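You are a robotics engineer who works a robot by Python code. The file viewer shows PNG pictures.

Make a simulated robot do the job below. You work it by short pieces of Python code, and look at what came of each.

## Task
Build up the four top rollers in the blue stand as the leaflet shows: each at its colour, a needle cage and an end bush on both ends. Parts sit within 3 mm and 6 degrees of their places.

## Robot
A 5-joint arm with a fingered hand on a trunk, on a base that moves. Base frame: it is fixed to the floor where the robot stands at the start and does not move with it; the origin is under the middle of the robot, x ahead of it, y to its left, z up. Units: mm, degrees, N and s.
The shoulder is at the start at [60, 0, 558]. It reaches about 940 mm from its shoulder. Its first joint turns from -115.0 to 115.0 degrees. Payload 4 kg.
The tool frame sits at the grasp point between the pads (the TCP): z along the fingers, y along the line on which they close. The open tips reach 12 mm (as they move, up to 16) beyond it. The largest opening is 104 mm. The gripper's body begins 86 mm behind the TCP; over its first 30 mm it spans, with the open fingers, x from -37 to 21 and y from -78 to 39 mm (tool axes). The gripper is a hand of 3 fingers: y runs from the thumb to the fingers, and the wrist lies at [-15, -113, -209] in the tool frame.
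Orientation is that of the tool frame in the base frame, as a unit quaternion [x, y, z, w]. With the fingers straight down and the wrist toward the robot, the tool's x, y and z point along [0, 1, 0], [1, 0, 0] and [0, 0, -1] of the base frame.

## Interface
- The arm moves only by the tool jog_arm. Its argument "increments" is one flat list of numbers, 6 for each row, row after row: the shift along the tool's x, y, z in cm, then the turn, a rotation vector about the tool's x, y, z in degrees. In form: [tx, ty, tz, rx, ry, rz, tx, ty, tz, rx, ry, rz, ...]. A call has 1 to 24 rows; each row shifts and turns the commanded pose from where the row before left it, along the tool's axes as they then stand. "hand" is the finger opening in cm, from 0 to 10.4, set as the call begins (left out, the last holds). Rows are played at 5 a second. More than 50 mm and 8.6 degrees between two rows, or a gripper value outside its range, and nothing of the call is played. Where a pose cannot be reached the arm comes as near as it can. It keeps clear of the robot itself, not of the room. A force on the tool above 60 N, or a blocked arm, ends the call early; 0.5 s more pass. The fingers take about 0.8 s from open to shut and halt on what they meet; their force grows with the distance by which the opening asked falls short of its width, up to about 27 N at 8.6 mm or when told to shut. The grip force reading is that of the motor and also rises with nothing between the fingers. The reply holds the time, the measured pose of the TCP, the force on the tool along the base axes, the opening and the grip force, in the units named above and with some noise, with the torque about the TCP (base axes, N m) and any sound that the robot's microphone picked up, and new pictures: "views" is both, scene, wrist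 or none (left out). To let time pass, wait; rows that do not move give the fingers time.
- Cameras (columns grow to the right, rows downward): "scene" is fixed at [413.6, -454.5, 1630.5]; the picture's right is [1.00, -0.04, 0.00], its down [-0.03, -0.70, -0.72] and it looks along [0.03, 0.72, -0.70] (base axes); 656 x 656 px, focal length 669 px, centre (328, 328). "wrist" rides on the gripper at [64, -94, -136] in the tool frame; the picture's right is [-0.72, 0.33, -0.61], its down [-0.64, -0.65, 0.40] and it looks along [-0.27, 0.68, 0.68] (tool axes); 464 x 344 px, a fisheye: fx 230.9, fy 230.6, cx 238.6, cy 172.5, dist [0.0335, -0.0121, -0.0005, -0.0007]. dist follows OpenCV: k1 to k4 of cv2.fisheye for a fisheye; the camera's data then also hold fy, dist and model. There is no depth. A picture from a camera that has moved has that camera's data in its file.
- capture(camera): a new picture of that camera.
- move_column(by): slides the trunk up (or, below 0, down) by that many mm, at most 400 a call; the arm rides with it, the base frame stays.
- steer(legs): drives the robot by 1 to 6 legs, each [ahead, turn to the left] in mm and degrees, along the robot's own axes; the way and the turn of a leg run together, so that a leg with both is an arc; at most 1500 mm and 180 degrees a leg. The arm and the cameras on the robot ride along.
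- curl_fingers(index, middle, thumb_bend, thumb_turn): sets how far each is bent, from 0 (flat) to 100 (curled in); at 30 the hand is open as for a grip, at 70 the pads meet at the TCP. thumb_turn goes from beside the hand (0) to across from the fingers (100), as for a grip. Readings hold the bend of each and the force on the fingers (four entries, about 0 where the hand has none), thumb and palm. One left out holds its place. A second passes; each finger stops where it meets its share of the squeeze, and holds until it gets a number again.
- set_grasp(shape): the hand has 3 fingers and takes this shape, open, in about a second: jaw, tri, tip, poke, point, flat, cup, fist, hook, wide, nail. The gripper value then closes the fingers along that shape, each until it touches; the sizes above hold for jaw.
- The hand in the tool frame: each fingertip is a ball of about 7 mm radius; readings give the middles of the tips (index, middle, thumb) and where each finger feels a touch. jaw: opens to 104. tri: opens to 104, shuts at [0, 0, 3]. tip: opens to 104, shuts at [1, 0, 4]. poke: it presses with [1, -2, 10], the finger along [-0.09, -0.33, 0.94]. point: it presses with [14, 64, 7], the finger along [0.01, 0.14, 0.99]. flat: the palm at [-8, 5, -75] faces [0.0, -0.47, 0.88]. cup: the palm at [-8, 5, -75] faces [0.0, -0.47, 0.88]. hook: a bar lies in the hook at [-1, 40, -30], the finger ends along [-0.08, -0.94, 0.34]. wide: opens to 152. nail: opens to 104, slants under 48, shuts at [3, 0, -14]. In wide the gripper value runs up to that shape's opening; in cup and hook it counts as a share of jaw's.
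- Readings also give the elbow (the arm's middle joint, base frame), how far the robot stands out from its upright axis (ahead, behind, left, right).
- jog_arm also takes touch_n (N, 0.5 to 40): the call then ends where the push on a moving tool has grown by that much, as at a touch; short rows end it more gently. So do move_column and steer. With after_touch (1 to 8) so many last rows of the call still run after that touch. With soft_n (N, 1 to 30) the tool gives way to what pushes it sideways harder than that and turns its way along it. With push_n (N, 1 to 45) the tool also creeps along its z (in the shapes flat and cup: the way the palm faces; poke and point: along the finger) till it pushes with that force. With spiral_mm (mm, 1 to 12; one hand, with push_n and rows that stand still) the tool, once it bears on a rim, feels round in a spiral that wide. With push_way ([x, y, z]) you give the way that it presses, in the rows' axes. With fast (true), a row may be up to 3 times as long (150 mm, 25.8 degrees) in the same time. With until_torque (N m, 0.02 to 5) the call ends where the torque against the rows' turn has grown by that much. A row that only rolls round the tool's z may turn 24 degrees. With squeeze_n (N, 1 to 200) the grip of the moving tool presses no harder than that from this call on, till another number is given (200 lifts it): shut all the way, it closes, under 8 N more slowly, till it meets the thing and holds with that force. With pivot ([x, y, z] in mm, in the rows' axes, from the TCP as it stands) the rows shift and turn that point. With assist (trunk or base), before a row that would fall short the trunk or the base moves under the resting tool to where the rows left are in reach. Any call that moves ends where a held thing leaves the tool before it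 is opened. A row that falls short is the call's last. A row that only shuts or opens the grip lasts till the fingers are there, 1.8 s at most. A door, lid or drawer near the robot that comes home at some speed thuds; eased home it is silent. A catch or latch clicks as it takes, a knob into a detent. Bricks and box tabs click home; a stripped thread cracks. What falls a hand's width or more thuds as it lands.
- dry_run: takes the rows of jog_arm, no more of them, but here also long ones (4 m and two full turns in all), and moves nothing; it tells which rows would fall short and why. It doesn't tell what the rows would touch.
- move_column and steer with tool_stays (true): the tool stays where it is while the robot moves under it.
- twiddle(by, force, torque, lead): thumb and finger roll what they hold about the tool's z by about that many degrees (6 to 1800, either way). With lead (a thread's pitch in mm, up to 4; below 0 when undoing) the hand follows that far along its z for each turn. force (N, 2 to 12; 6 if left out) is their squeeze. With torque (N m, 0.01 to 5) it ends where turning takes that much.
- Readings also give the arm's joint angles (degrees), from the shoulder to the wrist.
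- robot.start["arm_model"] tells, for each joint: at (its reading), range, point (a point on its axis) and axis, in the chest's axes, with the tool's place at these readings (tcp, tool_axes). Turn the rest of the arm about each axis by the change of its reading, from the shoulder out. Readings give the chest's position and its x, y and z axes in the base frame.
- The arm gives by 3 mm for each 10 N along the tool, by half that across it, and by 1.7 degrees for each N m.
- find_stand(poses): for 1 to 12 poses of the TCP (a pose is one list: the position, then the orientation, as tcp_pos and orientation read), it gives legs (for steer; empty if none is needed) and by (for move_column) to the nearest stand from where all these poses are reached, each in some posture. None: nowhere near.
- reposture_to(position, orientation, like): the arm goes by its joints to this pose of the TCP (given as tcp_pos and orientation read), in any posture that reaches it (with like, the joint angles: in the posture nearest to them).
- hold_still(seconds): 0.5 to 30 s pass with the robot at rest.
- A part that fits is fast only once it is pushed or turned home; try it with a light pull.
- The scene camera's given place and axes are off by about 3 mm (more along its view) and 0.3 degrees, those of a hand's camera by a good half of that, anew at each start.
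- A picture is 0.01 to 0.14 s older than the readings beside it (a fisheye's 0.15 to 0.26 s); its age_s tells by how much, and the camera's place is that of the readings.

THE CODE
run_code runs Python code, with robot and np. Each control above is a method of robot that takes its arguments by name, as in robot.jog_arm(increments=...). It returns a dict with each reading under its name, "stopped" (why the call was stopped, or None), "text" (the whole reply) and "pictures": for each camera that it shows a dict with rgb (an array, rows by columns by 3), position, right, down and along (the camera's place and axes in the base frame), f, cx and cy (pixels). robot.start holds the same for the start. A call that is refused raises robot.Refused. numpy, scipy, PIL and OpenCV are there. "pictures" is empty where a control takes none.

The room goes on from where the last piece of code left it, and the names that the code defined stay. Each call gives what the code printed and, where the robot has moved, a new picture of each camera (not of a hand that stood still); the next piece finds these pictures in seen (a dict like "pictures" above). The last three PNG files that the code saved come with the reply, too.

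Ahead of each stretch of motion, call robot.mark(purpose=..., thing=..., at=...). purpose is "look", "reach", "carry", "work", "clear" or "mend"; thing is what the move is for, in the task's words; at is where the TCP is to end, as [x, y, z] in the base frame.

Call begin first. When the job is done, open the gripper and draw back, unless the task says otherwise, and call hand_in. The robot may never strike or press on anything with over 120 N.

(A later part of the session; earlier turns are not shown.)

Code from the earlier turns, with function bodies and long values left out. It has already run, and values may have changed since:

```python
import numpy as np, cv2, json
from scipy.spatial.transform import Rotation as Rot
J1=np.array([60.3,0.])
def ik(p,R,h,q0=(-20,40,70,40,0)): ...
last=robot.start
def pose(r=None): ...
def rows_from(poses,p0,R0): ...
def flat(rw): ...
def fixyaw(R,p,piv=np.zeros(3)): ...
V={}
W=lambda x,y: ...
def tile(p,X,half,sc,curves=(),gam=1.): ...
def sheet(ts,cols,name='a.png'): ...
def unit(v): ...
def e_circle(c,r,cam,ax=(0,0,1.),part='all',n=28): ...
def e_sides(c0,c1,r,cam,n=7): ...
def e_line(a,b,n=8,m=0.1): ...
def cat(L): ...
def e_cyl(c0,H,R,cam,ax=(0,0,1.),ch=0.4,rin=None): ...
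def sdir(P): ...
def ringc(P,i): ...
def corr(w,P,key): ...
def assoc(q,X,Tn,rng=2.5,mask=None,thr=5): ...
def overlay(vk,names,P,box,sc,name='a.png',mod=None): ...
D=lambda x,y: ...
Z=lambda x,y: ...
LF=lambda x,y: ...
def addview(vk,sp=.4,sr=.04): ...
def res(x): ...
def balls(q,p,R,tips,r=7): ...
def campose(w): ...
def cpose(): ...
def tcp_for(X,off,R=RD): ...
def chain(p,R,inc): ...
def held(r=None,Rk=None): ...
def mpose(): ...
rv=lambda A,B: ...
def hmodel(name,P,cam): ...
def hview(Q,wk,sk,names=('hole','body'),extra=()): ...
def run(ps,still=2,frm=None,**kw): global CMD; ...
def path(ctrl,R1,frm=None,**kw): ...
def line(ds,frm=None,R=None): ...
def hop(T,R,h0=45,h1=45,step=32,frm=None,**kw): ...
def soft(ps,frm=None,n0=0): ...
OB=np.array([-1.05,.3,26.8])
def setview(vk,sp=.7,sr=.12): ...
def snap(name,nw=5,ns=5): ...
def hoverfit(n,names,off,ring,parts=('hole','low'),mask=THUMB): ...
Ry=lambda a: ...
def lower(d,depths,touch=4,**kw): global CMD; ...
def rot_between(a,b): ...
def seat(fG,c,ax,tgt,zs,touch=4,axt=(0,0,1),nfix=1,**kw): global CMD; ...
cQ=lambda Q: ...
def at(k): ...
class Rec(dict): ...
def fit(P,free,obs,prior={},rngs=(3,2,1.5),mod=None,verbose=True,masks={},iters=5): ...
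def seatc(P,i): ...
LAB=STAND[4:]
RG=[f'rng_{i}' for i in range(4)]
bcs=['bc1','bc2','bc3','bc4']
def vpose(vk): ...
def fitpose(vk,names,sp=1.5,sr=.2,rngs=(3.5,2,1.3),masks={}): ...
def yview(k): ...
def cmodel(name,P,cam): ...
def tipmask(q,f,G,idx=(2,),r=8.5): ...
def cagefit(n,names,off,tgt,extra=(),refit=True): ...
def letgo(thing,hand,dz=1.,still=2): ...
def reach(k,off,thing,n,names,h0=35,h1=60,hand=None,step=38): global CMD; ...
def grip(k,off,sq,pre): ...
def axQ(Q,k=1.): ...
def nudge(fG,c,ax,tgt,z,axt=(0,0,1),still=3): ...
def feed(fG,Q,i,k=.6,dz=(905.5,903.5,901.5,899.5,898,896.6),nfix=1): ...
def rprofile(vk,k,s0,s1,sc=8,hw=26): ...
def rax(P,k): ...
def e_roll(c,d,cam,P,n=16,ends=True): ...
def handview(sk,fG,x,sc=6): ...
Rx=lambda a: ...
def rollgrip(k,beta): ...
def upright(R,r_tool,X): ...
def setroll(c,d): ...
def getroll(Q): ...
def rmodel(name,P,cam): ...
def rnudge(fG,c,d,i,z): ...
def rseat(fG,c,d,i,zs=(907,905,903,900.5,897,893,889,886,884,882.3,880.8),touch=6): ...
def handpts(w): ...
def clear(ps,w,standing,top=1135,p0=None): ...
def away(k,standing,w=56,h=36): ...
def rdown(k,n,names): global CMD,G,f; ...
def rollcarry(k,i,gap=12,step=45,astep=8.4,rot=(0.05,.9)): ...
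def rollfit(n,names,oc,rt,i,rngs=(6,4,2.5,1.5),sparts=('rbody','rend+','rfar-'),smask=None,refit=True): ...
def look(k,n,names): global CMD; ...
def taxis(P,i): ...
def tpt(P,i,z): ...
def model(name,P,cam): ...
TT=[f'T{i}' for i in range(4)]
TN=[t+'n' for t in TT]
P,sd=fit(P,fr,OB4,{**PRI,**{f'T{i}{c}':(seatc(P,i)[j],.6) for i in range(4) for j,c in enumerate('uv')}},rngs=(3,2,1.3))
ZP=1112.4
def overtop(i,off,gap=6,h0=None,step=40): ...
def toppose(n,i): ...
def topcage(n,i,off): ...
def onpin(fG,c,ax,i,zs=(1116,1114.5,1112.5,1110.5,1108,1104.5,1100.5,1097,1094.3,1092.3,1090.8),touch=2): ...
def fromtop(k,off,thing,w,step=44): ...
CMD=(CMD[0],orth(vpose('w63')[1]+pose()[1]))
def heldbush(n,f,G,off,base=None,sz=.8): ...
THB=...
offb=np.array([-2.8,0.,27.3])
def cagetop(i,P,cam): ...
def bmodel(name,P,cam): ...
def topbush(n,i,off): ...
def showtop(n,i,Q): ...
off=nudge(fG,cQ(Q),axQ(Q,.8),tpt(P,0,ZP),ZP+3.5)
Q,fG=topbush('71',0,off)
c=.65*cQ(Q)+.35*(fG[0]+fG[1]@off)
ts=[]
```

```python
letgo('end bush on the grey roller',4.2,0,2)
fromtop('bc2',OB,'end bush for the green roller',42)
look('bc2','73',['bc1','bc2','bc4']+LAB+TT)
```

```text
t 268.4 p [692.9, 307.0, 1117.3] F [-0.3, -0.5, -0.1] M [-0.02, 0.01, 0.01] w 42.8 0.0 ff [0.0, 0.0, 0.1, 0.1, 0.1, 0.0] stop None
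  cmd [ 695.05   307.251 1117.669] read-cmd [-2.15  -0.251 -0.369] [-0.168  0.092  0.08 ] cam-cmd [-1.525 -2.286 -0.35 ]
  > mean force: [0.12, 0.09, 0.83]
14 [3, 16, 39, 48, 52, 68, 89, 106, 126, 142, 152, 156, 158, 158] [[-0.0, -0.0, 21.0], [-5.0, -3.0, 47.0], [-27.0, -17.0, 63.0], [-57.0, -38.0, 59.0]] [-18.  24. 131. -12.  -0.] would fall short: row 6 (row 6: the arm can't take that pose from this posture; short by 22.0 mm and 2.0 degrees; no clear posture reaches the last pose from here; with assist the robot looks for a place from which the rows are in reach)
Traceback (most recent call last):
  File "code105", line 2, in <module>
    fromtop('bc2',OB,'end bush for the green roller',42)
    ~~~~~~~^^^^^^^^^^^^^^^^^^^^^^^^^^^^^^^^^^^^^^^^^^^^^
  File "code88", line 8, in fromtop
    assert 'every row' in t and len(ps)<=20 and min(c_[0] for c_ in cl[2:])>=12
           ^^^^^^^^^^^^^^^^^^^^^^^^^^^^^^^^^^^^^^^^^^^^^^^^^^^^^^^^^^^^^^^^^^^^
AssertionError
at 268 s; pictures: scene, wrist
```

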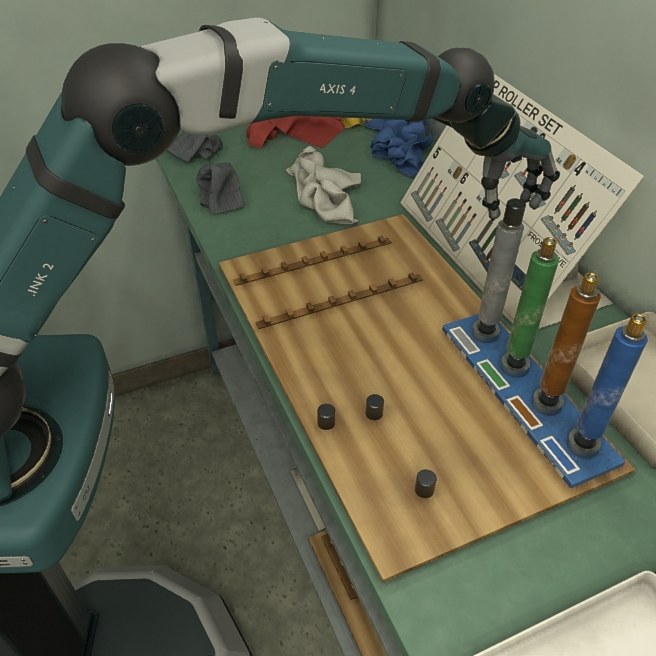

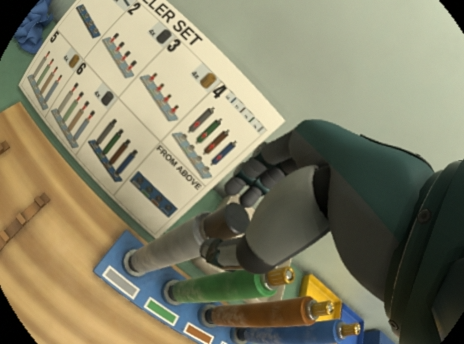

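```python
print(last['joint angles'], last['chest position'], last['trunk travel left (down, up)'])
T,R=tcp_for(at('bc2'),OB); p0,R0=CMD; rad=unit(np.r_[p0[:2]-J1,0])
ps=path([p0+[0,0,70],p0+[0,0,90],p0+[0,0,75]-rad*90,np.r_[T[:2],1150],np.r_[T[:2],1020],T+[0,0,60],T],R,step=44)
h=last['chest position'][2]+1.3; q=ik(p0,R0,h,(-10,40,60,50,0))[0]; print(q)
for p,Rk in ps: q,e=ik(p,Rk,h,q); print(p.round(),q.round(1),round(e,2))
print(robot.dry_run(increments=flat(rows_from(ps,*CMD)))['text'])
```

```text
[-24.6, 33.9, 0.0, 70.7, 0.0, 33.4, -1.9] [0.1, 0.1, 1108.1] [-621.0, 369.0]
[-24.7    34.066  70.61   33.144  -1.822]
[ 695.  307. 1138.] [-24.7  33.6  67.9  36.5  -1.7] 0.01
[ 690.  304. 1165.] [-24.6  32.3  65.6  40.4  -1.6] 0.01
[ 668.  290. 1181.] [-24.3  27.2  71.   40.5  -1.5] 0.01
[ 638.  269. 1177.] [-23.7  20.8  80.9  37.4  -1.3] 0.01
[ 609.  247. 1163.] [-22.9  15.   91.   33.4  -1.1] 0.01
[ 580.  224. 1142.] [-21.9  10.3 100.7  28.9  -1. ] 0.01
[ 555.  204. 1113.] [-20.8   7.  109.4  24.   -0.8] 0.01
[ 535.  186. 1080.] [-19.8   5.5 117.   18.4  -0.7] 0.01
[ 520.  173. 1043.] [-18.9   6.  123.   12.3  -0.5] 0.01
[ 511.  165. 1006.] [-18.3   8.5 127.2   6.1  -0.4] 0.01
[506. 160. 969.] [-18.   12.3 129.6   0.2  -0.2] 0.01
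[504. 159. 937.] [-17.8  16.7 130.7  -4.9  -0.1] 0.01
[504. 158. 910.] [-17.8  20.8 130.9  -8.9  -0.1] 0.01
[504. 158. 889.] [-17.8  24.2 130.7 -11.9  -0. ] 0.01
would fall short: row 6 (row 6: the arm can't take that pose from this posture; short by 22.0 mm and 2.0 degrees; no clear posture reaches the last pose from here; with assist the robot looks for a place from which the rows are in reach)
fingertips at the last pose, as now bent (base frame): [[528.0, 172.0, 883.0], [535.0, 156.0, 883.0], [476.0, 148.0, 885.0]]
at 268 s; pictures: scene, wrist
```

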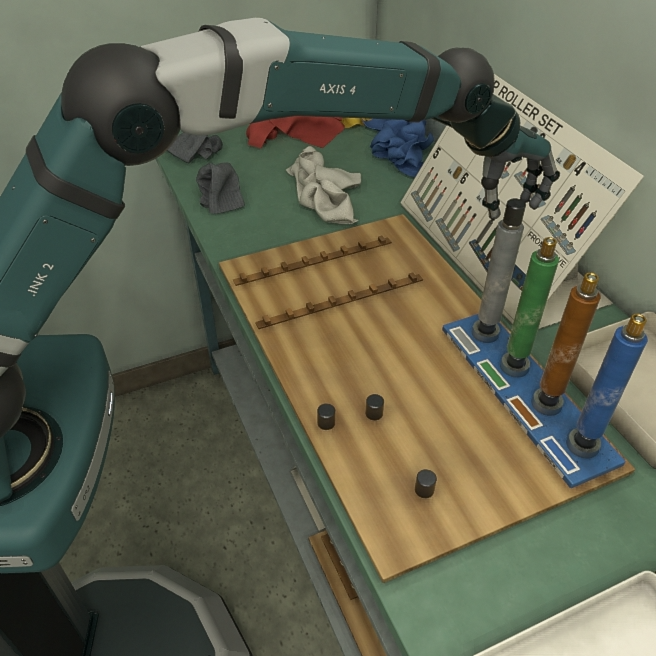

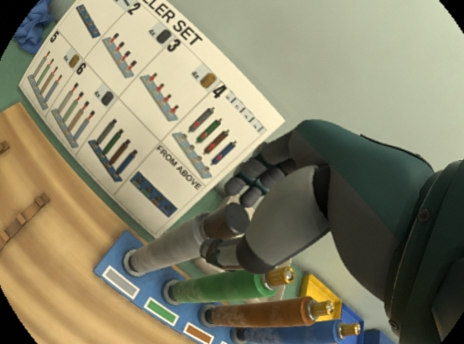

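```python
print(robot.start['arm_model'])
def dry(ps): return robot.dry_run(increments=flat(rows_from(ps,*CMD)))['text'].split('\n')[0]
for n in (4,5,6,7,8): print(n,dry(ps[:n]))
print('direct',dry([ps[2],ps[-1]]))
for k in bcs:
    T,R=tcp_for(at(k),OB); print(k,dry([ps[2],(T,R)]))
    print(robot.find_stand(poses=[list(T)+list(Rot.from_matrix(R).as_quat())])['text'])
```

```text
{'at': [-71.38, -17.76, 0.0, 43.65, 0.0, 60.0, 5.35], 'range': [[-112.0, 112.0], [-18.0, 155.0], [0.0, 0.0], [2.0, 147.0], [0.0, 0.0], [-115.0, 115.0], [-172.0, 172.0]], 'point': [[60.0, 0.0, -99.9], [60.0, 0.0, 0.1], [50.1, -29.5, 97.0], [38.3, -64.5, 334.7], [43.4, -49.4, 453.1], [77.0, 50.4, 670.0], [99.3, 116.5, 675.1]], 'axis': [[0.0, 0.0001, -1.0], [-0.9477, 0.3193, 0.0], [0.0, 0.0, 0.0], [-0.9477, 0.3193, 0.0], [0.0, 0.0, 0.0], [-0.9477, 0.3193, 0.0], [0.3185, 0.9452, 0.0719]], 'slides': [False, False, False, False, False, False, False], 'tcp': [135.4, 281.0, 653.3], 'tool_axes': [[-0.9457, 0.3116, 0.0931], [0.2441, 0.4909, 0.8363], [0.2149, 0.8136, -0.5402]]}
4 every row is in reach
5 every row is in reach
6 would fall short: row 6 (row 6: the arm can't take that pose from this posture; short by 22.0 mm and 2.0 degrees; no clear posture reaches the last pose from here; with assist the robot looks for a place from which the rows are in reach)
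7 would fall short: row 6 (row 6: the arm can't take that pose from this posture; short by 22.0 mm and 2.0 degrees; no clear posture reaches the last pose from here; with assist the robot looks for a place from which the rows are in reach)
8 would fall short: row 6 (row 6: the arm can't take that pose from this posture; short by 22.0 mm and 2.0 degrees; no clear posture reaches the last pose from here; with assist the robot looks for a place from which the rows are in reach)
direct every row is in reach
bc1 would fall short: row 2 (row 2: the arm can't take that pose from this posture; short by 56.0 mm and 2.0 degrees; no clear posture reaches the last pose from here; with assist the robot looks for a place from which the rows are in reach)
legs: []
by: 0.0
bc2 every row is in reach
legs: []
by: 0.0
bc3 every row is in reach
legs: []
by: 0.0
bc4 every row is in reach
legs: []
by: 0.0
at 268 s; pictures: scene, wrist
```

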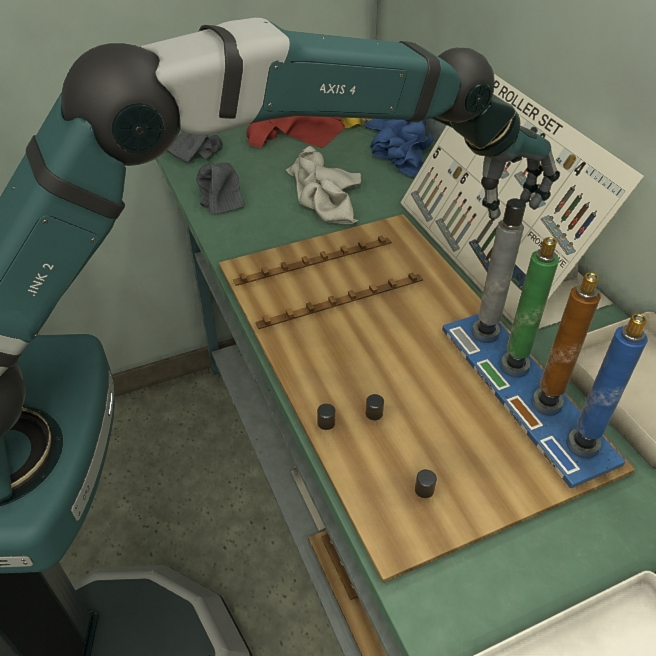

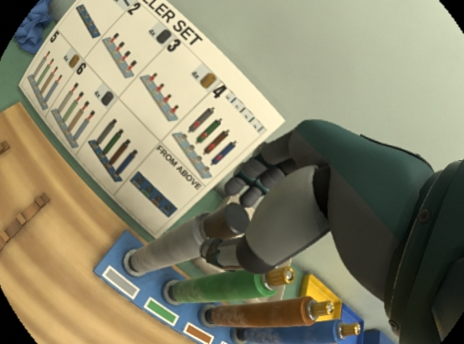

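```python
h=last['chest position'][2]+1.3
def pz(k,r,z):
    u=unit(np.r_[at(k)[:2]-J1,0]); X=np.r_[J1,z]+u*r; return tcp_for(X,[0,0,0])
for z in (889,910,940,980,1020,1060,1100,1140,1180):
    lo,hi=330,620
    for _ in range(7):
        m=(lo+hi)/2; ok='every row' in dry([ps[2],pz('bc1',640,z),pz('bc1',m,z)])
        if ok: hi=m
        else: lo=m
    print(z,round(hi),ik(*pz('bc1',hi,z),h,(-19,15,120,0,0))[0].round(1),dry([ps[2],pz('bc1',640,z),pz('bc1',lo,z)])[:150])
print([np.linalg.norm(at(k)[:2]-J1) for k in bcs])
```

```text
889 457 [-19.   22.9 133.4 -13.3  -0. ] would fall short: row 3 (row 3: the arm can't take that pose from this posture; short by 12.0 mm and 1.0 degrees; no clear posture reaches the last po
910 464 [-19.   20.1 132.1  -9.2  -0. ] would fall short: row 3 (row 3: the arm can't take that pose from this posture; short by 12.0 mm and 1.0 degrees; no clear posture reaches the last po
940 482 [-19.1  17.6 128.3  -2.9  -0. ] would fall short: row 3 (row 3: the arm can't take that pose from this posture; short by 10.0 mm and 2.0 degrees; no clear posture reaches the last po
980 491 [-19.1  13.4 125.3   4.3  -0. ] would fall short: row 3 (row 3: the arm can't take that pose from this posture; short by 10.0 mm and 2.0 degrees; no clear posture reaches the last po
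1020 491 [-19.1   8.8 123.2  10.9  -0. ] would fall short: row 3 (row 3: the arm can't take that pose from this posture; short by 10.0 mm and 2.0 degrees; no clear posture reaches the last po
1060 495 [-19.1   5.7 119.6  17.7  -0. ] would fall short: row 3 (row 3: the arm can't take that pose from this posture; short by 12.0 mm and 2.0 degrees; no clear posture reaches the last po
1100 504 [-19.2   4.1 114.4  24.5  -0. ] would fall short: row 3 (row 3: the arm can't take that pose from this posture; short by 12.0 mm and 2.0 degrees; no clear posture reaches the last po
1140 534 [-19.3   6.6 104.6  31.9  -0. ] would fall short: row 3 (row 3: the arm can't take that pose from this posture; short by 13.0 mm and 2.0 degrees; no clear posture reaches the last po
1180 554 [-19.3   8.6  95.5  38.9  -0. ] would fall short: row 3 (row 3: the arm can't take that pose from this posture; short by 11.0 mm and 2.0 degrees; no clear posture reaches the last po
[np.float64(399.92099748425164), np.float64(471.2122878931999), np.float64(529.9921896036878), np.float64(499.5750185117901)]
at 268 s; pictures: scene, wrist
```

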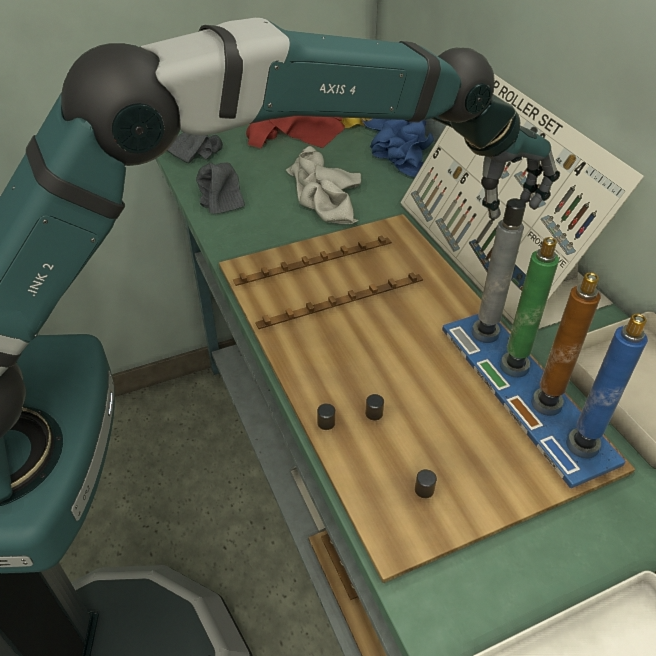

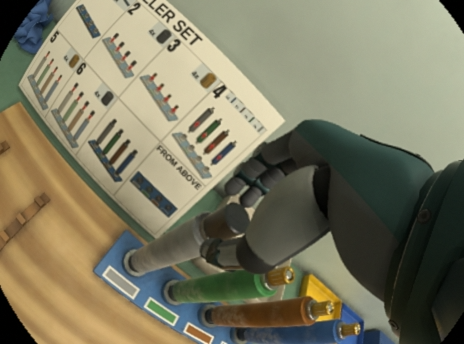

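```python
print(robot.dry_run(increments=[0]*6)['text']); p_,R_=pose(); print([ (p_+R_@np.array(t)).round(1) for t in last['fingertips']])
def pa(a,r,z):
    X=np.r_[J1,z]+r*np.array([np.cos(np.radians(a)),np.sin(np.radians(a)),0]); return tcp_for(X,[0,0,0])
for z in (889,1020,1140):
  out=[]
  for a in (-10,0,10,15,20,25,30,40):
    lo,hi=330,660
    for _ in range(6):
        m=(lo+hi)/2; ok='every row' in dry([ps[2],pa(a,670,z),pa(a,m,z)])
        if ok: hi=m
        else: lo=m
    out.append((a,round(hi)))
  print(z,out)
print(last['stands out'],last['elbow'])
```

```text
every row is in reach
fingertips at the last pose, as now bent (base frame): [[716.0, 323.0, 1115.0], [725.0, 309.0, 1115.0], [668.0, 292.0, 1112.0]]
[array([ 716. ,  325.1, 1116.1]), array([ 723.8,  310.3, 1115.7]), array([ 667.9,  294.1, 1112.5])]
889 [(-10, 418), (0, 407), (10, 428), (15, 438), (20, 464), (25, 464), (30, 464), (40, 438)]
1020 [(-10, 428), (0, 443), (10, 495), (15, 500), (20, 495), (25, 495), (30, 495), (40, 495)]
1140 [(-10, 459), (0, 490), (10, 510), (15, 505), (20, 516), (25, 547), (30, 536), (40, 516)]
[757.0, 286.0, 344.0, 326.0] [261.3, 94.2, 1369.7]
at 268 s; pictures: scene, wrist
```

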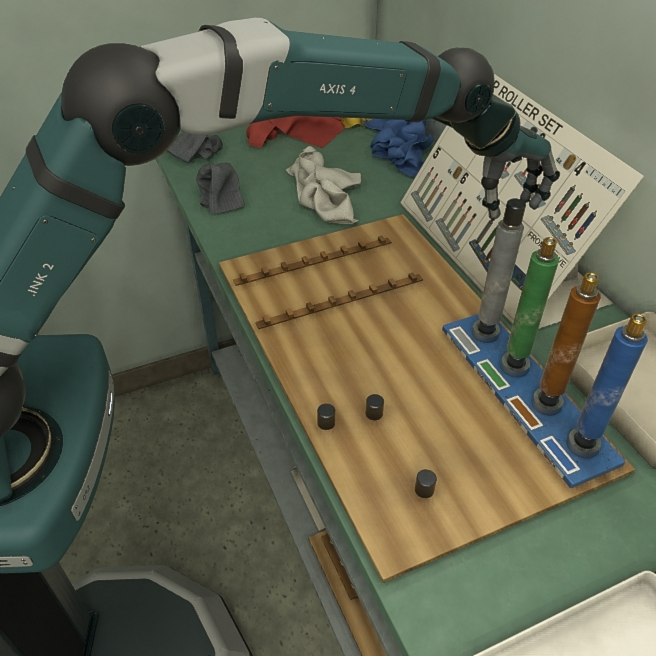

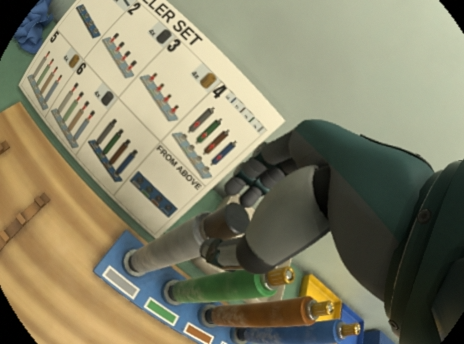

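```python
import json
def tipsat(inc):
    t=robot.dry_run(increments=list(map(float,inc)))['text']; l=[x for x in t.split('\n') if x.startswith('fingertips')][0]
    return np.array(json.loads(l[l.index('[['):]))
def internal():
    cols=[]; mids=[]
    for a in range(3):
        e=np.zeros(6); e[a]=150; A=tipsat(e).mean(0); B=tipsat(-e).mean(0); cols.append((A-B)/3000); mids.append((A+B)/2)
    U,_,Vt=np.linalg.svd(np.array(cols).T); R=U@Vt
    return np.mean(mids,0)-R@np.mean(last['fingertips'],0),R
pi_,Ri=internal(); print(pi_,pi_-CMD[0],rv(Ri,CMD[1]),'read',pose()[0]-pi_,rv(pose()[1],Ri))
print('ik err internal',ik(pi_,Ri,h,(-24,34,70,33,-2)),'fixyaw',rv(fixyaw(Ri,pi_),Ri))
```

```text
[ 693.606  304.915 1116.854] [-1.444 -2.336 -0.815] [1.061 0.375 0.99 ] read [-0.706  2.085  0.446] [-1.23  -0.285 -0.908]
ik err internal (array([-24.659,  33.586,  71.559,  32.574,  -1.882]), np.float64(5.3972443782727755)) fixyaw [-0.    -0.    -2.428]
at 268 s; pictures: scene, wrist
```

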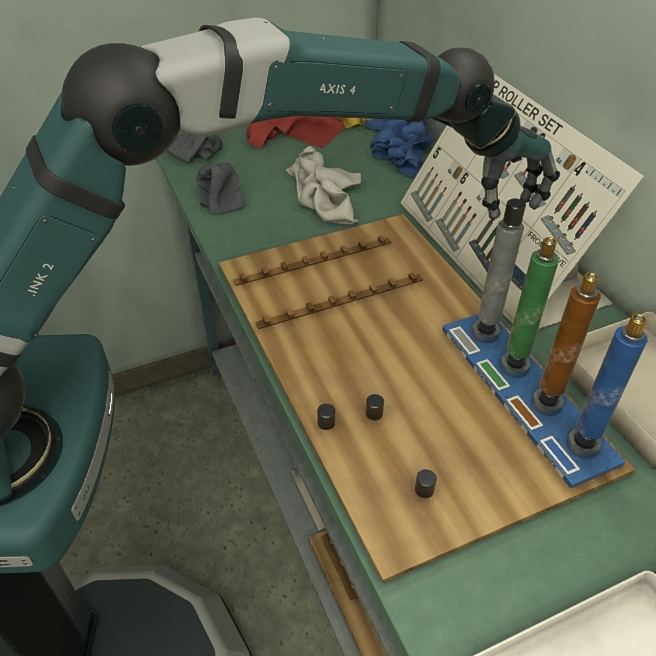

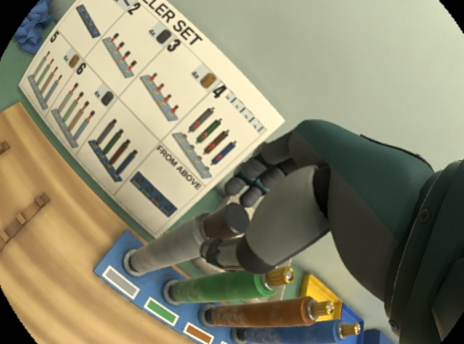

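```python
MO=np.array([-.3,1.1,1.0])
def fromtop(k,off,thing,w,step=44):
    global CMD
    T,R=tcp_for(at(k),off); p0,R0=CMD; rad=unit(np.r_[p0[:2]-J1,0])
    ps=path([p0+[0,0,70],p0+[0,0,90],p0+[0,0,75]-rad*90,np.r_[T[:2],1150],np.r_[T[:2],1020],T+[0,0,60],T],R,step=step)
    cl=clear(ps,w,range(4),top=ZP+9); h=last['chest position'][2]+1.3; q=ik(p0,R0,h,(-10,40,60,50,0))[0]; qq=[]
    for p,Rk in ps: q,e=ik(p,Rk,h,q); qq.append(q)
    pi_,Ri=internal(); frm=(pi_+MO,Ri); print('internal-cmd',frm[0]-p0,rv(Ri,R0))
    t=robot.dry_run(increments=flat(rows_from(ps,*frm)))['text']; print(len(ps),[c_[0] for c_ in cl],[(p-p0).round().tolist() for p,_ in ps[:4]],np.min(qq,0).round(),np.max(qq,0).round(),t.split('\n')[0])
    assert 'every row' in t and len(ps)<=20 and min(c_[0] for c_ in cl[2:])>=12
    robot.mark(purpose='reach',thing=thing,at=T.tolist())
    return run(soft(ps),still=3,frm=frm)
fromtop('bc2',OB,'end bush for the green roller',42)
look('bc2','73',['bc1','bc2','bc4']+LAB+TT)
```

```text
internal-cmd [-1.744 -1.236  0.185] [1.061 0.375 0.99 ]
14 [3, 16, 39, 48, 52, 68, 89, 106, 126, 142, 152, 156, 158, 158] [[-0.0, -0.0, 21.0], [-5.0, -3.0, 47.0], [-27.0, -17.0, 63.0], [-57.0, -38.0, 59.0]] [-25.   5.  66. -12.  -2.] [-18.  34. 131.  41.  -0.] every row is in reach
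t 272.0 p [503.9, 157.6, 889.0] F [0.5, -0.5, 0.5] M [-0.02, 0.0, 0.0] w 42.8 0.1 ff [0.1, 0.0, 0.0, 0.1, 0.0, 0.0] stop None
  cmd [503.896 158.15  889.26 ] read-cmd [ 0.004 -0.55  -0.26 ] [ 0.025 -0.16   0.032] cam-cmd [-0.231 -1.484  0.446]
  > mean force: [-0.13, -0.04, 0.23]
{'w73': (316, 0.18)}
fit-cmd [0.041 0.207 0.641] [-0.073  0.022 -0.152] read-fit [-0.037 -0.757 -0.901] part in tool [-1.204  0.222 27.442]
at 272 s; pictures: scene, wrist, a.png
```

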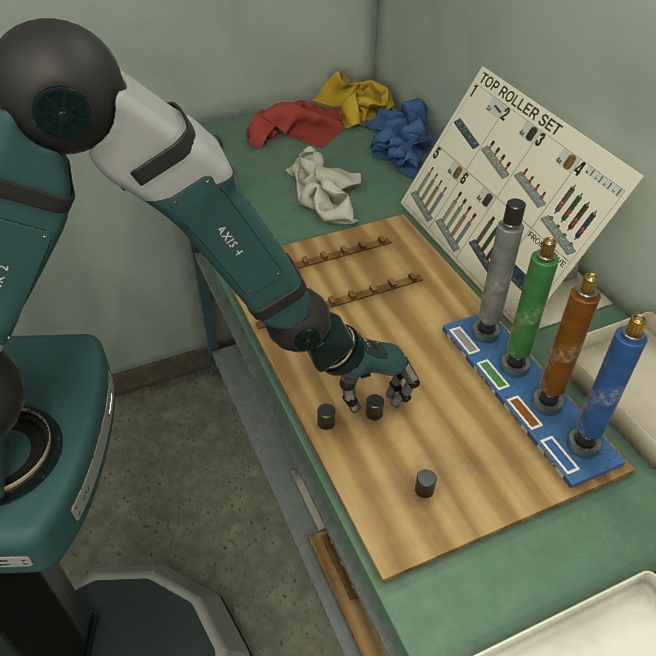

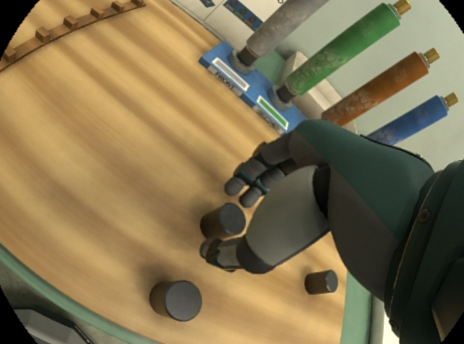

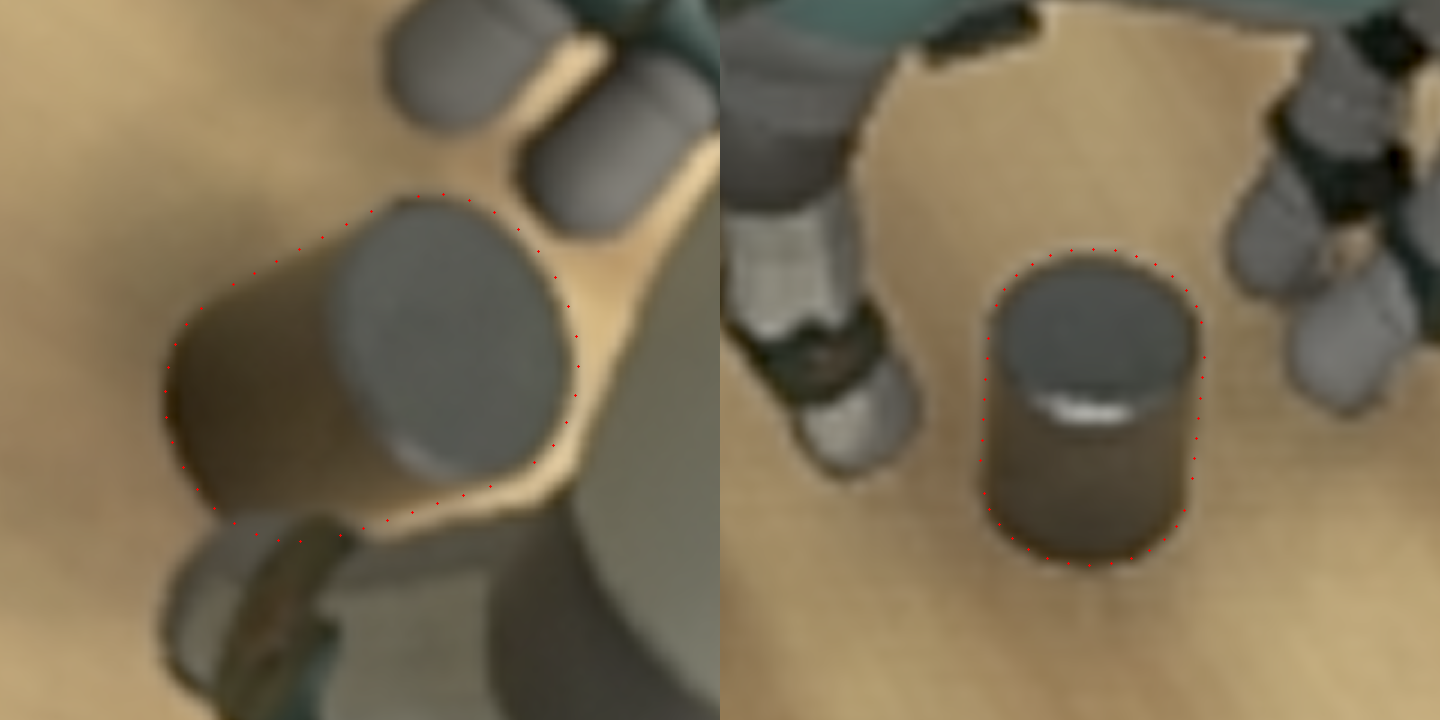

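```python
grip('bc2',OB,12,3.4)
assert 16<last['gripper_width']<26 and len(last['touch'])==3
qw,qs=snap('74'); f,G=fitpose('w74',['bc1','bc4']+LAB+TT,sp=2.,rngs=(3.5,2,1.3))
def heldbush(n,f,G,off,base):
    P['hx'],P['hy'],P['hz']=f+G@off; P['ha']=P['hb']=0
    pr={'ha':(0,3),'hb':(0,3),'hz':(base,.3)}; qs=corr(V['s'+n],P,None)
    Q,sd=fit(P,['hx','hy','hz','ha','hb'],{'w'+n:['blow','btop'],'s'+n:['blow','btop']},pr,mod=bmodel,masks={'w'+n:[THB],'s'+n:tipmask(qs,f,G,(2,1,0),7)},rngs=(2.2,1.5,1.1))
    c=cQ(Q); print({k:(round(float(Q[k]),2),round(float(sd[k]),2)) for k in sd},'in tool',G.T@(c-f)); return G.T@(c-f)
offb=heldbush('74',f,G,OB,862.4)+[0,-.8,0]
assert np.linalg.norm(offb-OB)<4
robot.mark(purpose='carry',thing='end bush onto the green roller',at=tcp_for(tpt(P,1,1091),offb)[0].tolist())
ps=overtop(1,offb,gap=6,step=44); run(ps,still=3)
snap('75'); Q,fG=topbush('75',1,offb)
```

```text
t 274.0 p [503.9, 157.7, 889.1] F [0.1, 0.7, -0.3] M [0.04, -0.02, 0.0] w 17.3 8.0 ff [4.1, 4.4, 0.0, 0.0, 8.2, 0.1] stop None
  cmd [503.937 158.357 889.901] read-cmd [-0.037 -0.657 -0.801] [ 0.025 -0.16   0.032] cam-cmd [-0.338 -1.676 -0.071]
  > mean force: [-0.04, 0.05, 0.32]
  > touch: [[4.3, 10.9, 3.6], [-8.8, 10.7, 4.4], [0.3, -12.6, 2.9]]
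(array([-2.084, -0.104]), np.float64(12.721420439952864), array([3.6, 4.4, 2.9]))
{'w74': (296, 0.18)}
{'w74': (48, 0.28), 's74': (55, 0.1)}
{'hx': (503.56, 0.2), 'hy': (157.06, 0.21), 'hz': (862.29, 0.17), 'ha': (0.37, 0.93), 'hb': (-0.38, 1.07)} in tool [-0.909 -0.792 27.554]
13 [(76, np.float64(0.0)), (66, np.float64(0.0)), (59, np.float64(0.0)), (59, np.float64(0.0))] [164, 164, 162, 158, 149, 135, 121, 101, 80, 59, 50, 40, 21] [(233, -229), (233, -200), (231, -166), (227, -128), (218, -88), (202, -48), (177, -12), (143, 14), (105, 30), (67, 36), (33, 35), (7, 25), (2, 6)] every row is in reach
t 277.5 p [728.1, 230.9, 1145.0] F [0.6, -0.1, -0.9] M [-0.03, 0.02, -0.02] w 17.4 11.9 ff [6.2, 6.1, 0.0, 0.1, 11.3, 0.1] stop None
  cmd [ 726.629  232.432 1145.954] read-cmd [ 1.471 -1.532 -0.954] [ 0.    -0.    -0.186] cam-cmd [ 2.179 -1.412 -1.597]
  > mean force: [0.23, -0.27, -0.82]
  > touch: [[4.3, 10.4, 4.1], [-9.3, 10.3, 4.5], [0.1, -13.4, 3.5]]
{'w75': (421, 0.21), 's75': (66, 0.2)}
top moved [-0.432  0.336  0.   ]
hand fit-cmd [ 1.985  0.098 -1.255] [-0.019 -0.001 -0.338] read-fit [-0.515 -1.63   0.301]
{'w75': (48, 0.13), 's75': (52, 0.24)}
{'hx': (728.27, 0.24), 'hy': (231.24, 0.16), 'hz': (1116.17, 0.16), 'ha': (4.61, 1.05), 'hb': (-0.96, 0.68)} in tool [-1.112 -0.719 28.533] target-held [-3.299  0.171 -3.766] pred [-2.406  0.242 -4.745]
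at 278 s; pictures: scene, wrist, a.png, b.png
```

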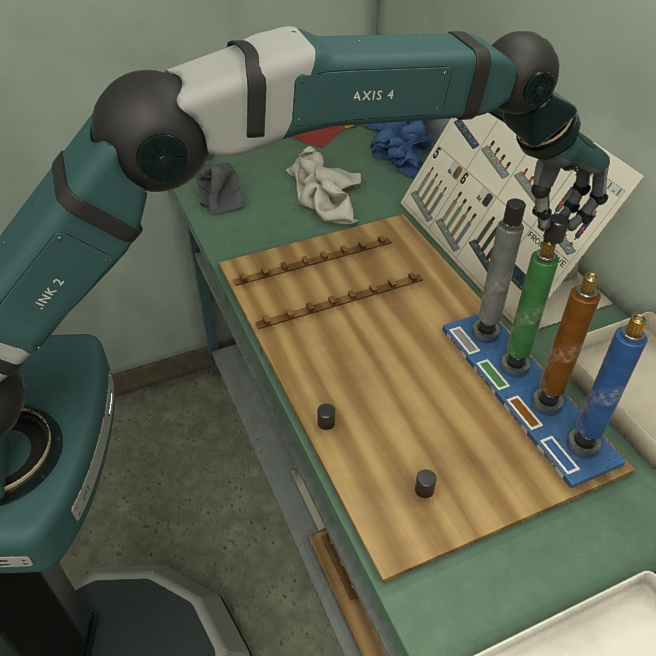

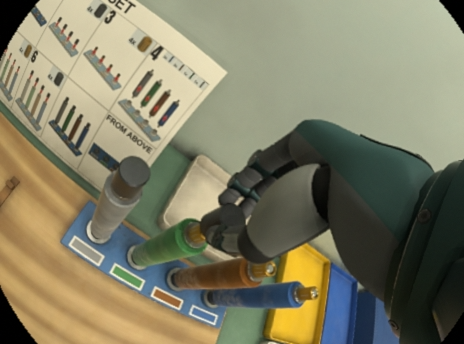

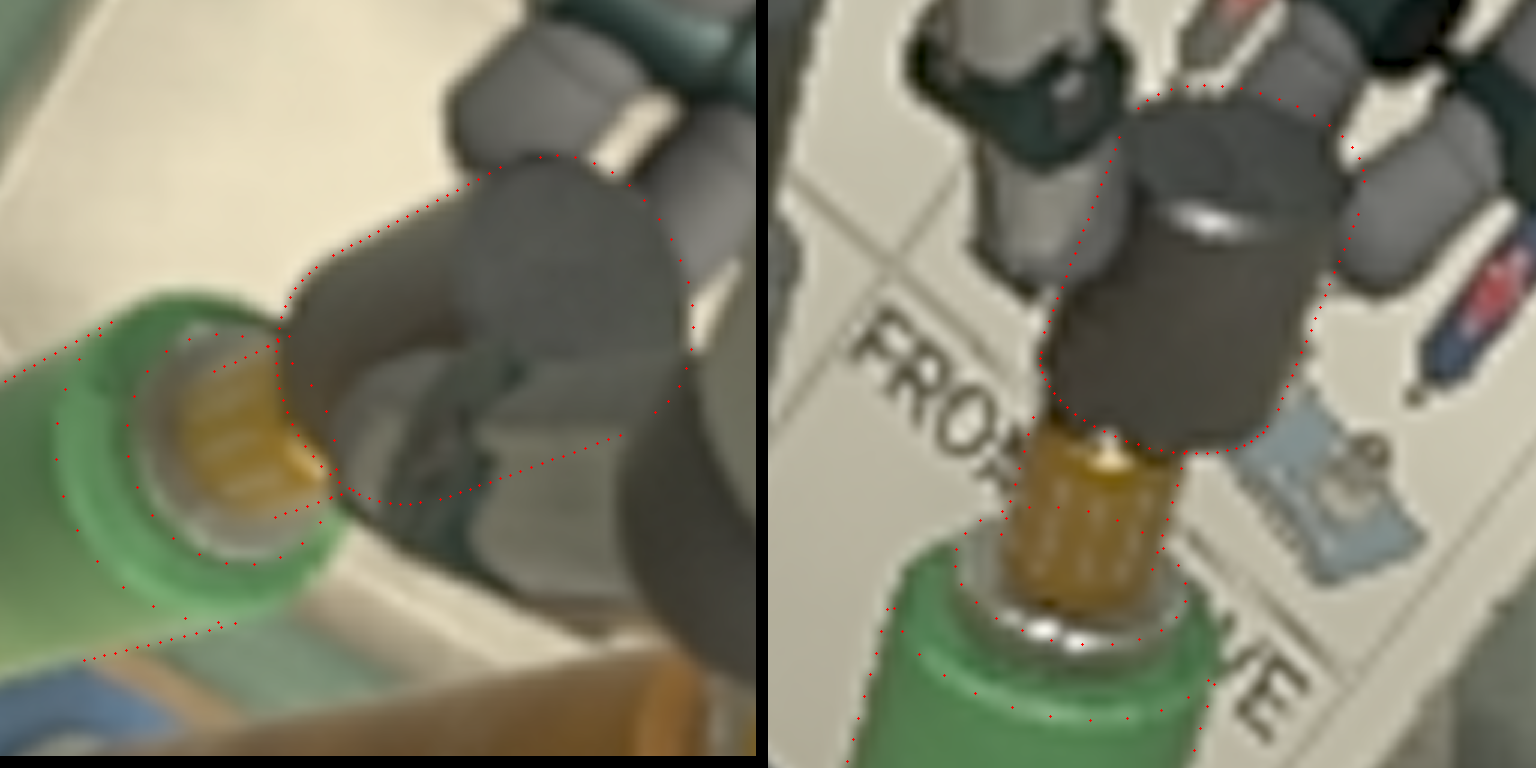

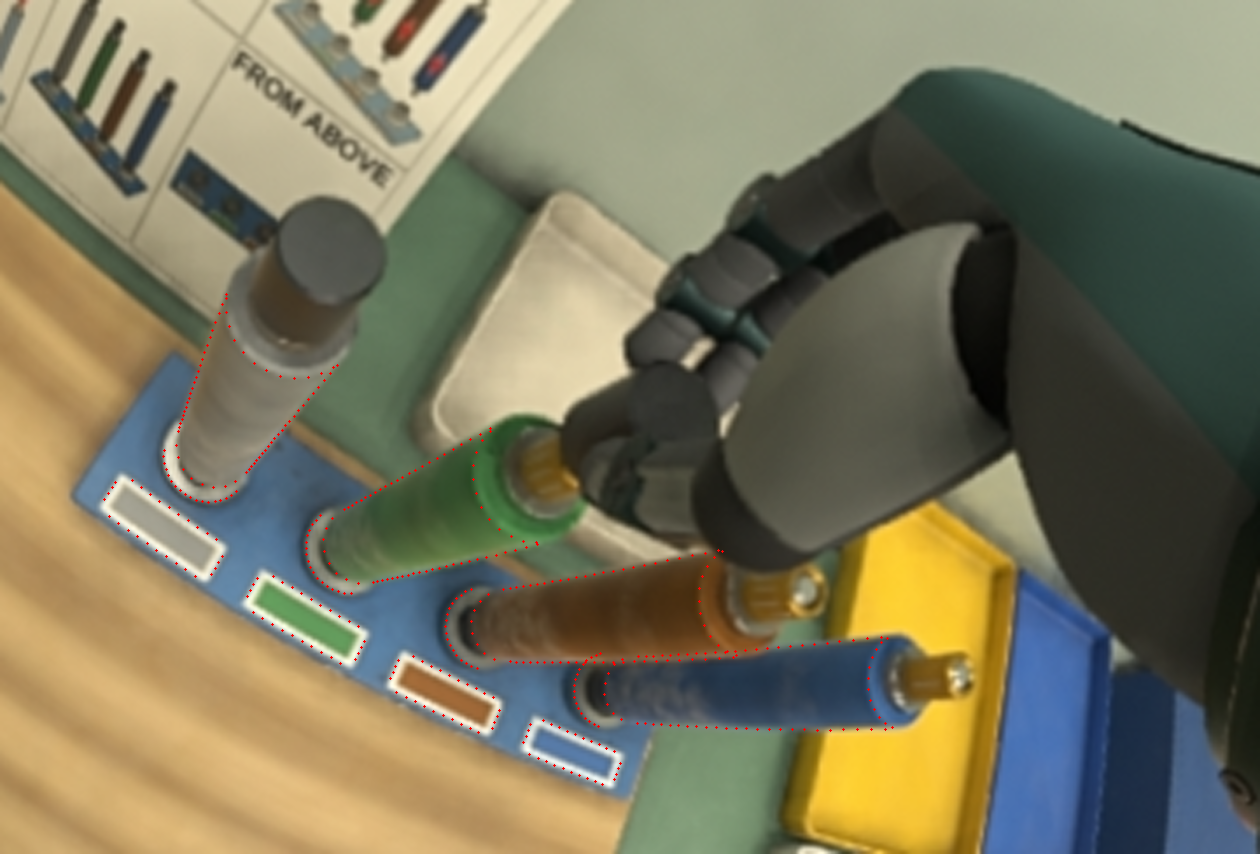

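```python
off=nudge(fG,cQ(Q),axQ(Q,.6),tpt(P,1,ZP),ZP+3.)
snap('76'); Q,fG=topbush('76',1,off)
```

```text
t 278.6 p [723.5, 232.8, 1144.1] F [-0.6, 0.3, -0.6] M [-0.02, 0.0, 0.03] w 17.4 11.8 ff [6.1, 6.2, 0.1, 0.1, 11.3, 0.0] stop None
  cmd [ 723.877  232.947 1143.902] read-cmd [-0.377 -0.147  0.198] [-0.091 -0.03   0.077] cam-cmd [-1.721 -1.463  0.392]
  > mean force: [-0.2, -0.01, -0.93]
  > touch: [[3.6, 10.1, 3.6], [-9.5, 10.7, 4.2], [0.0, -13.3, 3.0]]
{'w76': (427, 0.21), 's76': (67, 0.28)}
top moved [0.159 0.314 0.   ]
hand fit-cmd [-0.125  0.071 -0.181] [-0.152 -0.058 -0.023] read-fit [-0.252 -0.218  0.379]
{'w76': (48, 0.21), 's76': (57, 0.27)}
{'hx': (724.69, 0.23), 'hy': (231.42, 0.16), 'hz': (1115.25, 0.16), 'ha': (1.97, 1.05), 'hb': (-0.06, 0.68)} in tool [-1.037 -0.883 28.499] target-held [ 0.437  0.304 -2.849] pred [ 0.256  0.319 -2.824]
at 279 s; pictures: scene, wrist, a.png, b.png
```

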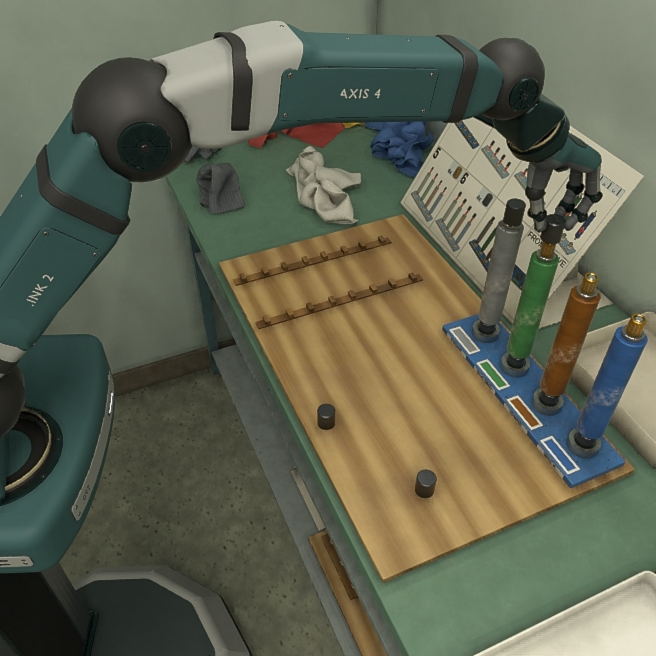

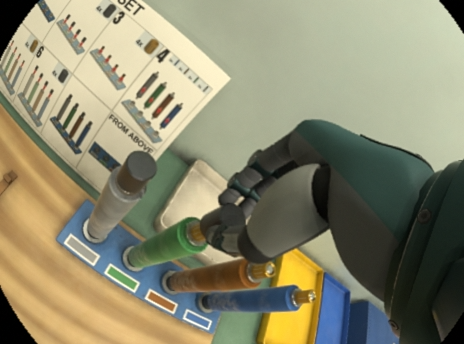

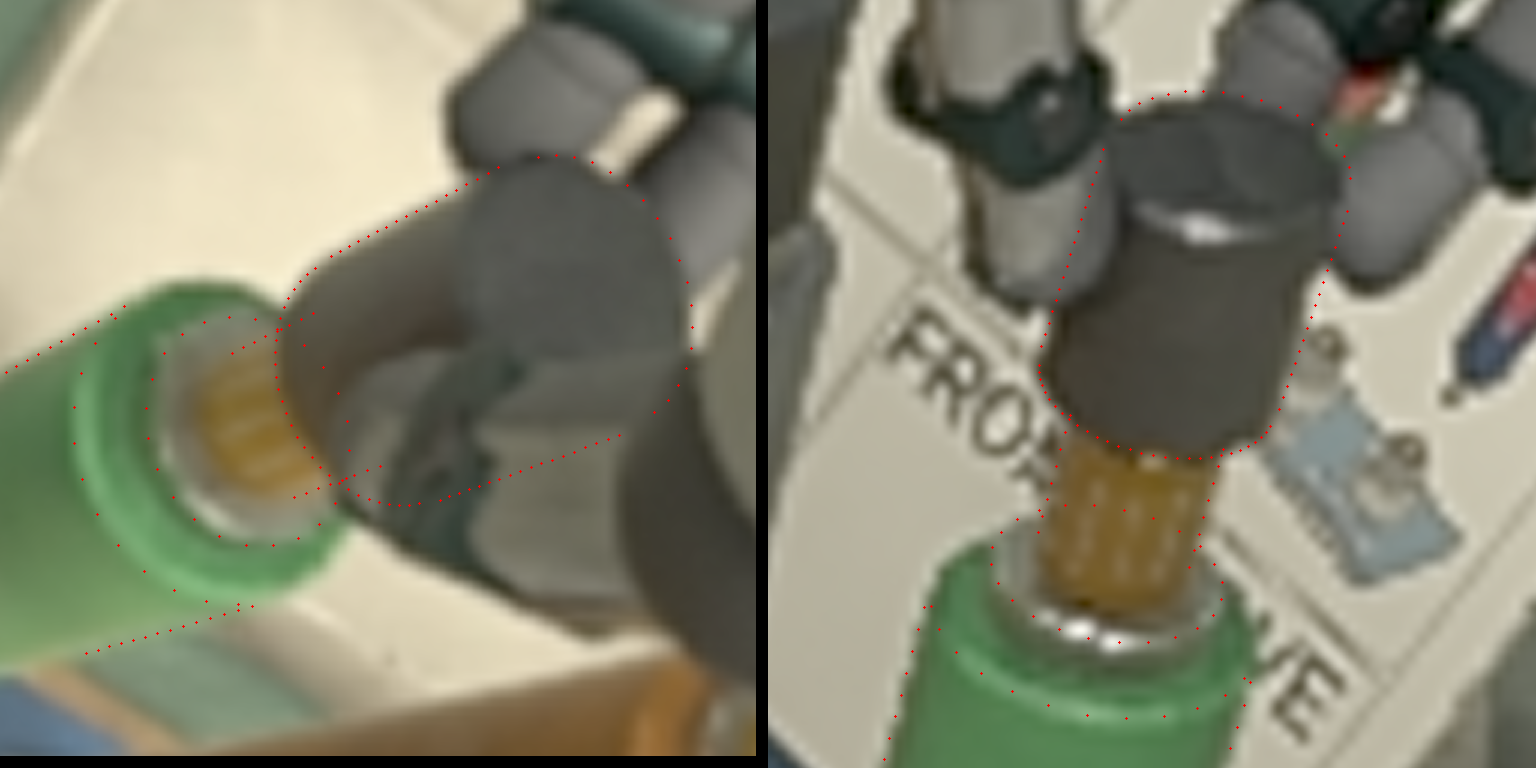

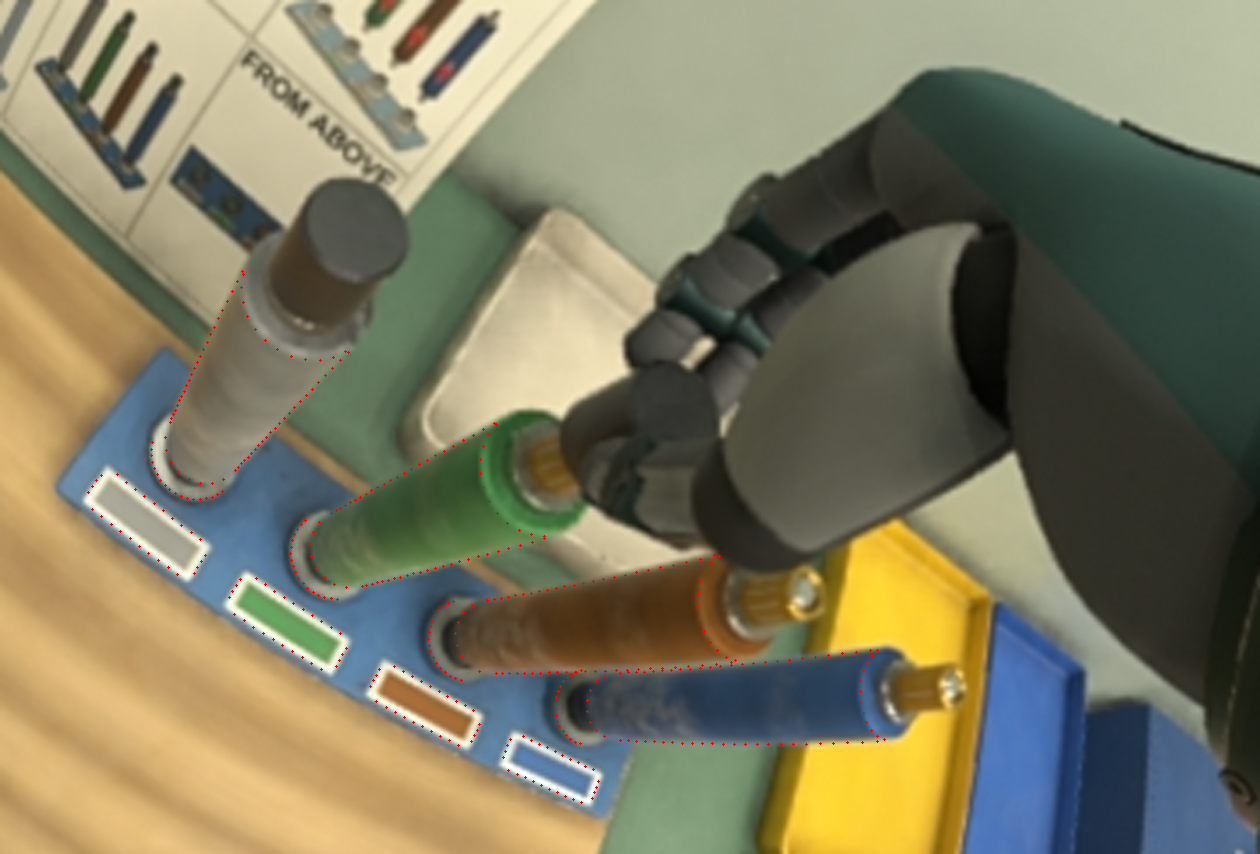

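```python
r=onpin(fG,cQ(Q),axQ(Q,.4),1,zs=(1114.3,1113.1,1111.6,1109.7,1107,1103.5,1100,1097,1094.3,1092.2,1090.3),touch=3.5)
def peek(n,i):
    qw,qs=snap(n); ts=[]
    for k,h,s in(('w'+n,42,9),('s'+n,32,12)):
        q=corr(V[k],P,None); ts.append(tile(q,tpt(P,i,1098),h,s,[],gam=.7))
    sheet(ts,2)
peek('77',1)
```

```text
t 281.3 p [722.4, 231.8, 1119.5] F [0.1, 0.7, 1.1] M [0.04, -0.01, 0.04] w 16.9 12.4 ff [6.5, 6.4, 0.1, 0.0, 11.4, 0.0] stop None
  cmd [ 723.781  233.32  1118.756] read-cmd [-1.381 -1.52   0.744] [ 0.011 -0.26   0.076] cam-cmd [-1.233 -1.942  1.107]
  > touch: [[4.3, 10.6, 4.1], [-8.8, 11.3, 3.3], [0.2, -11.6, 3.5]]
  held point now at z 1090.7
at 281 s; pictures: scene, wrist, a.png
```

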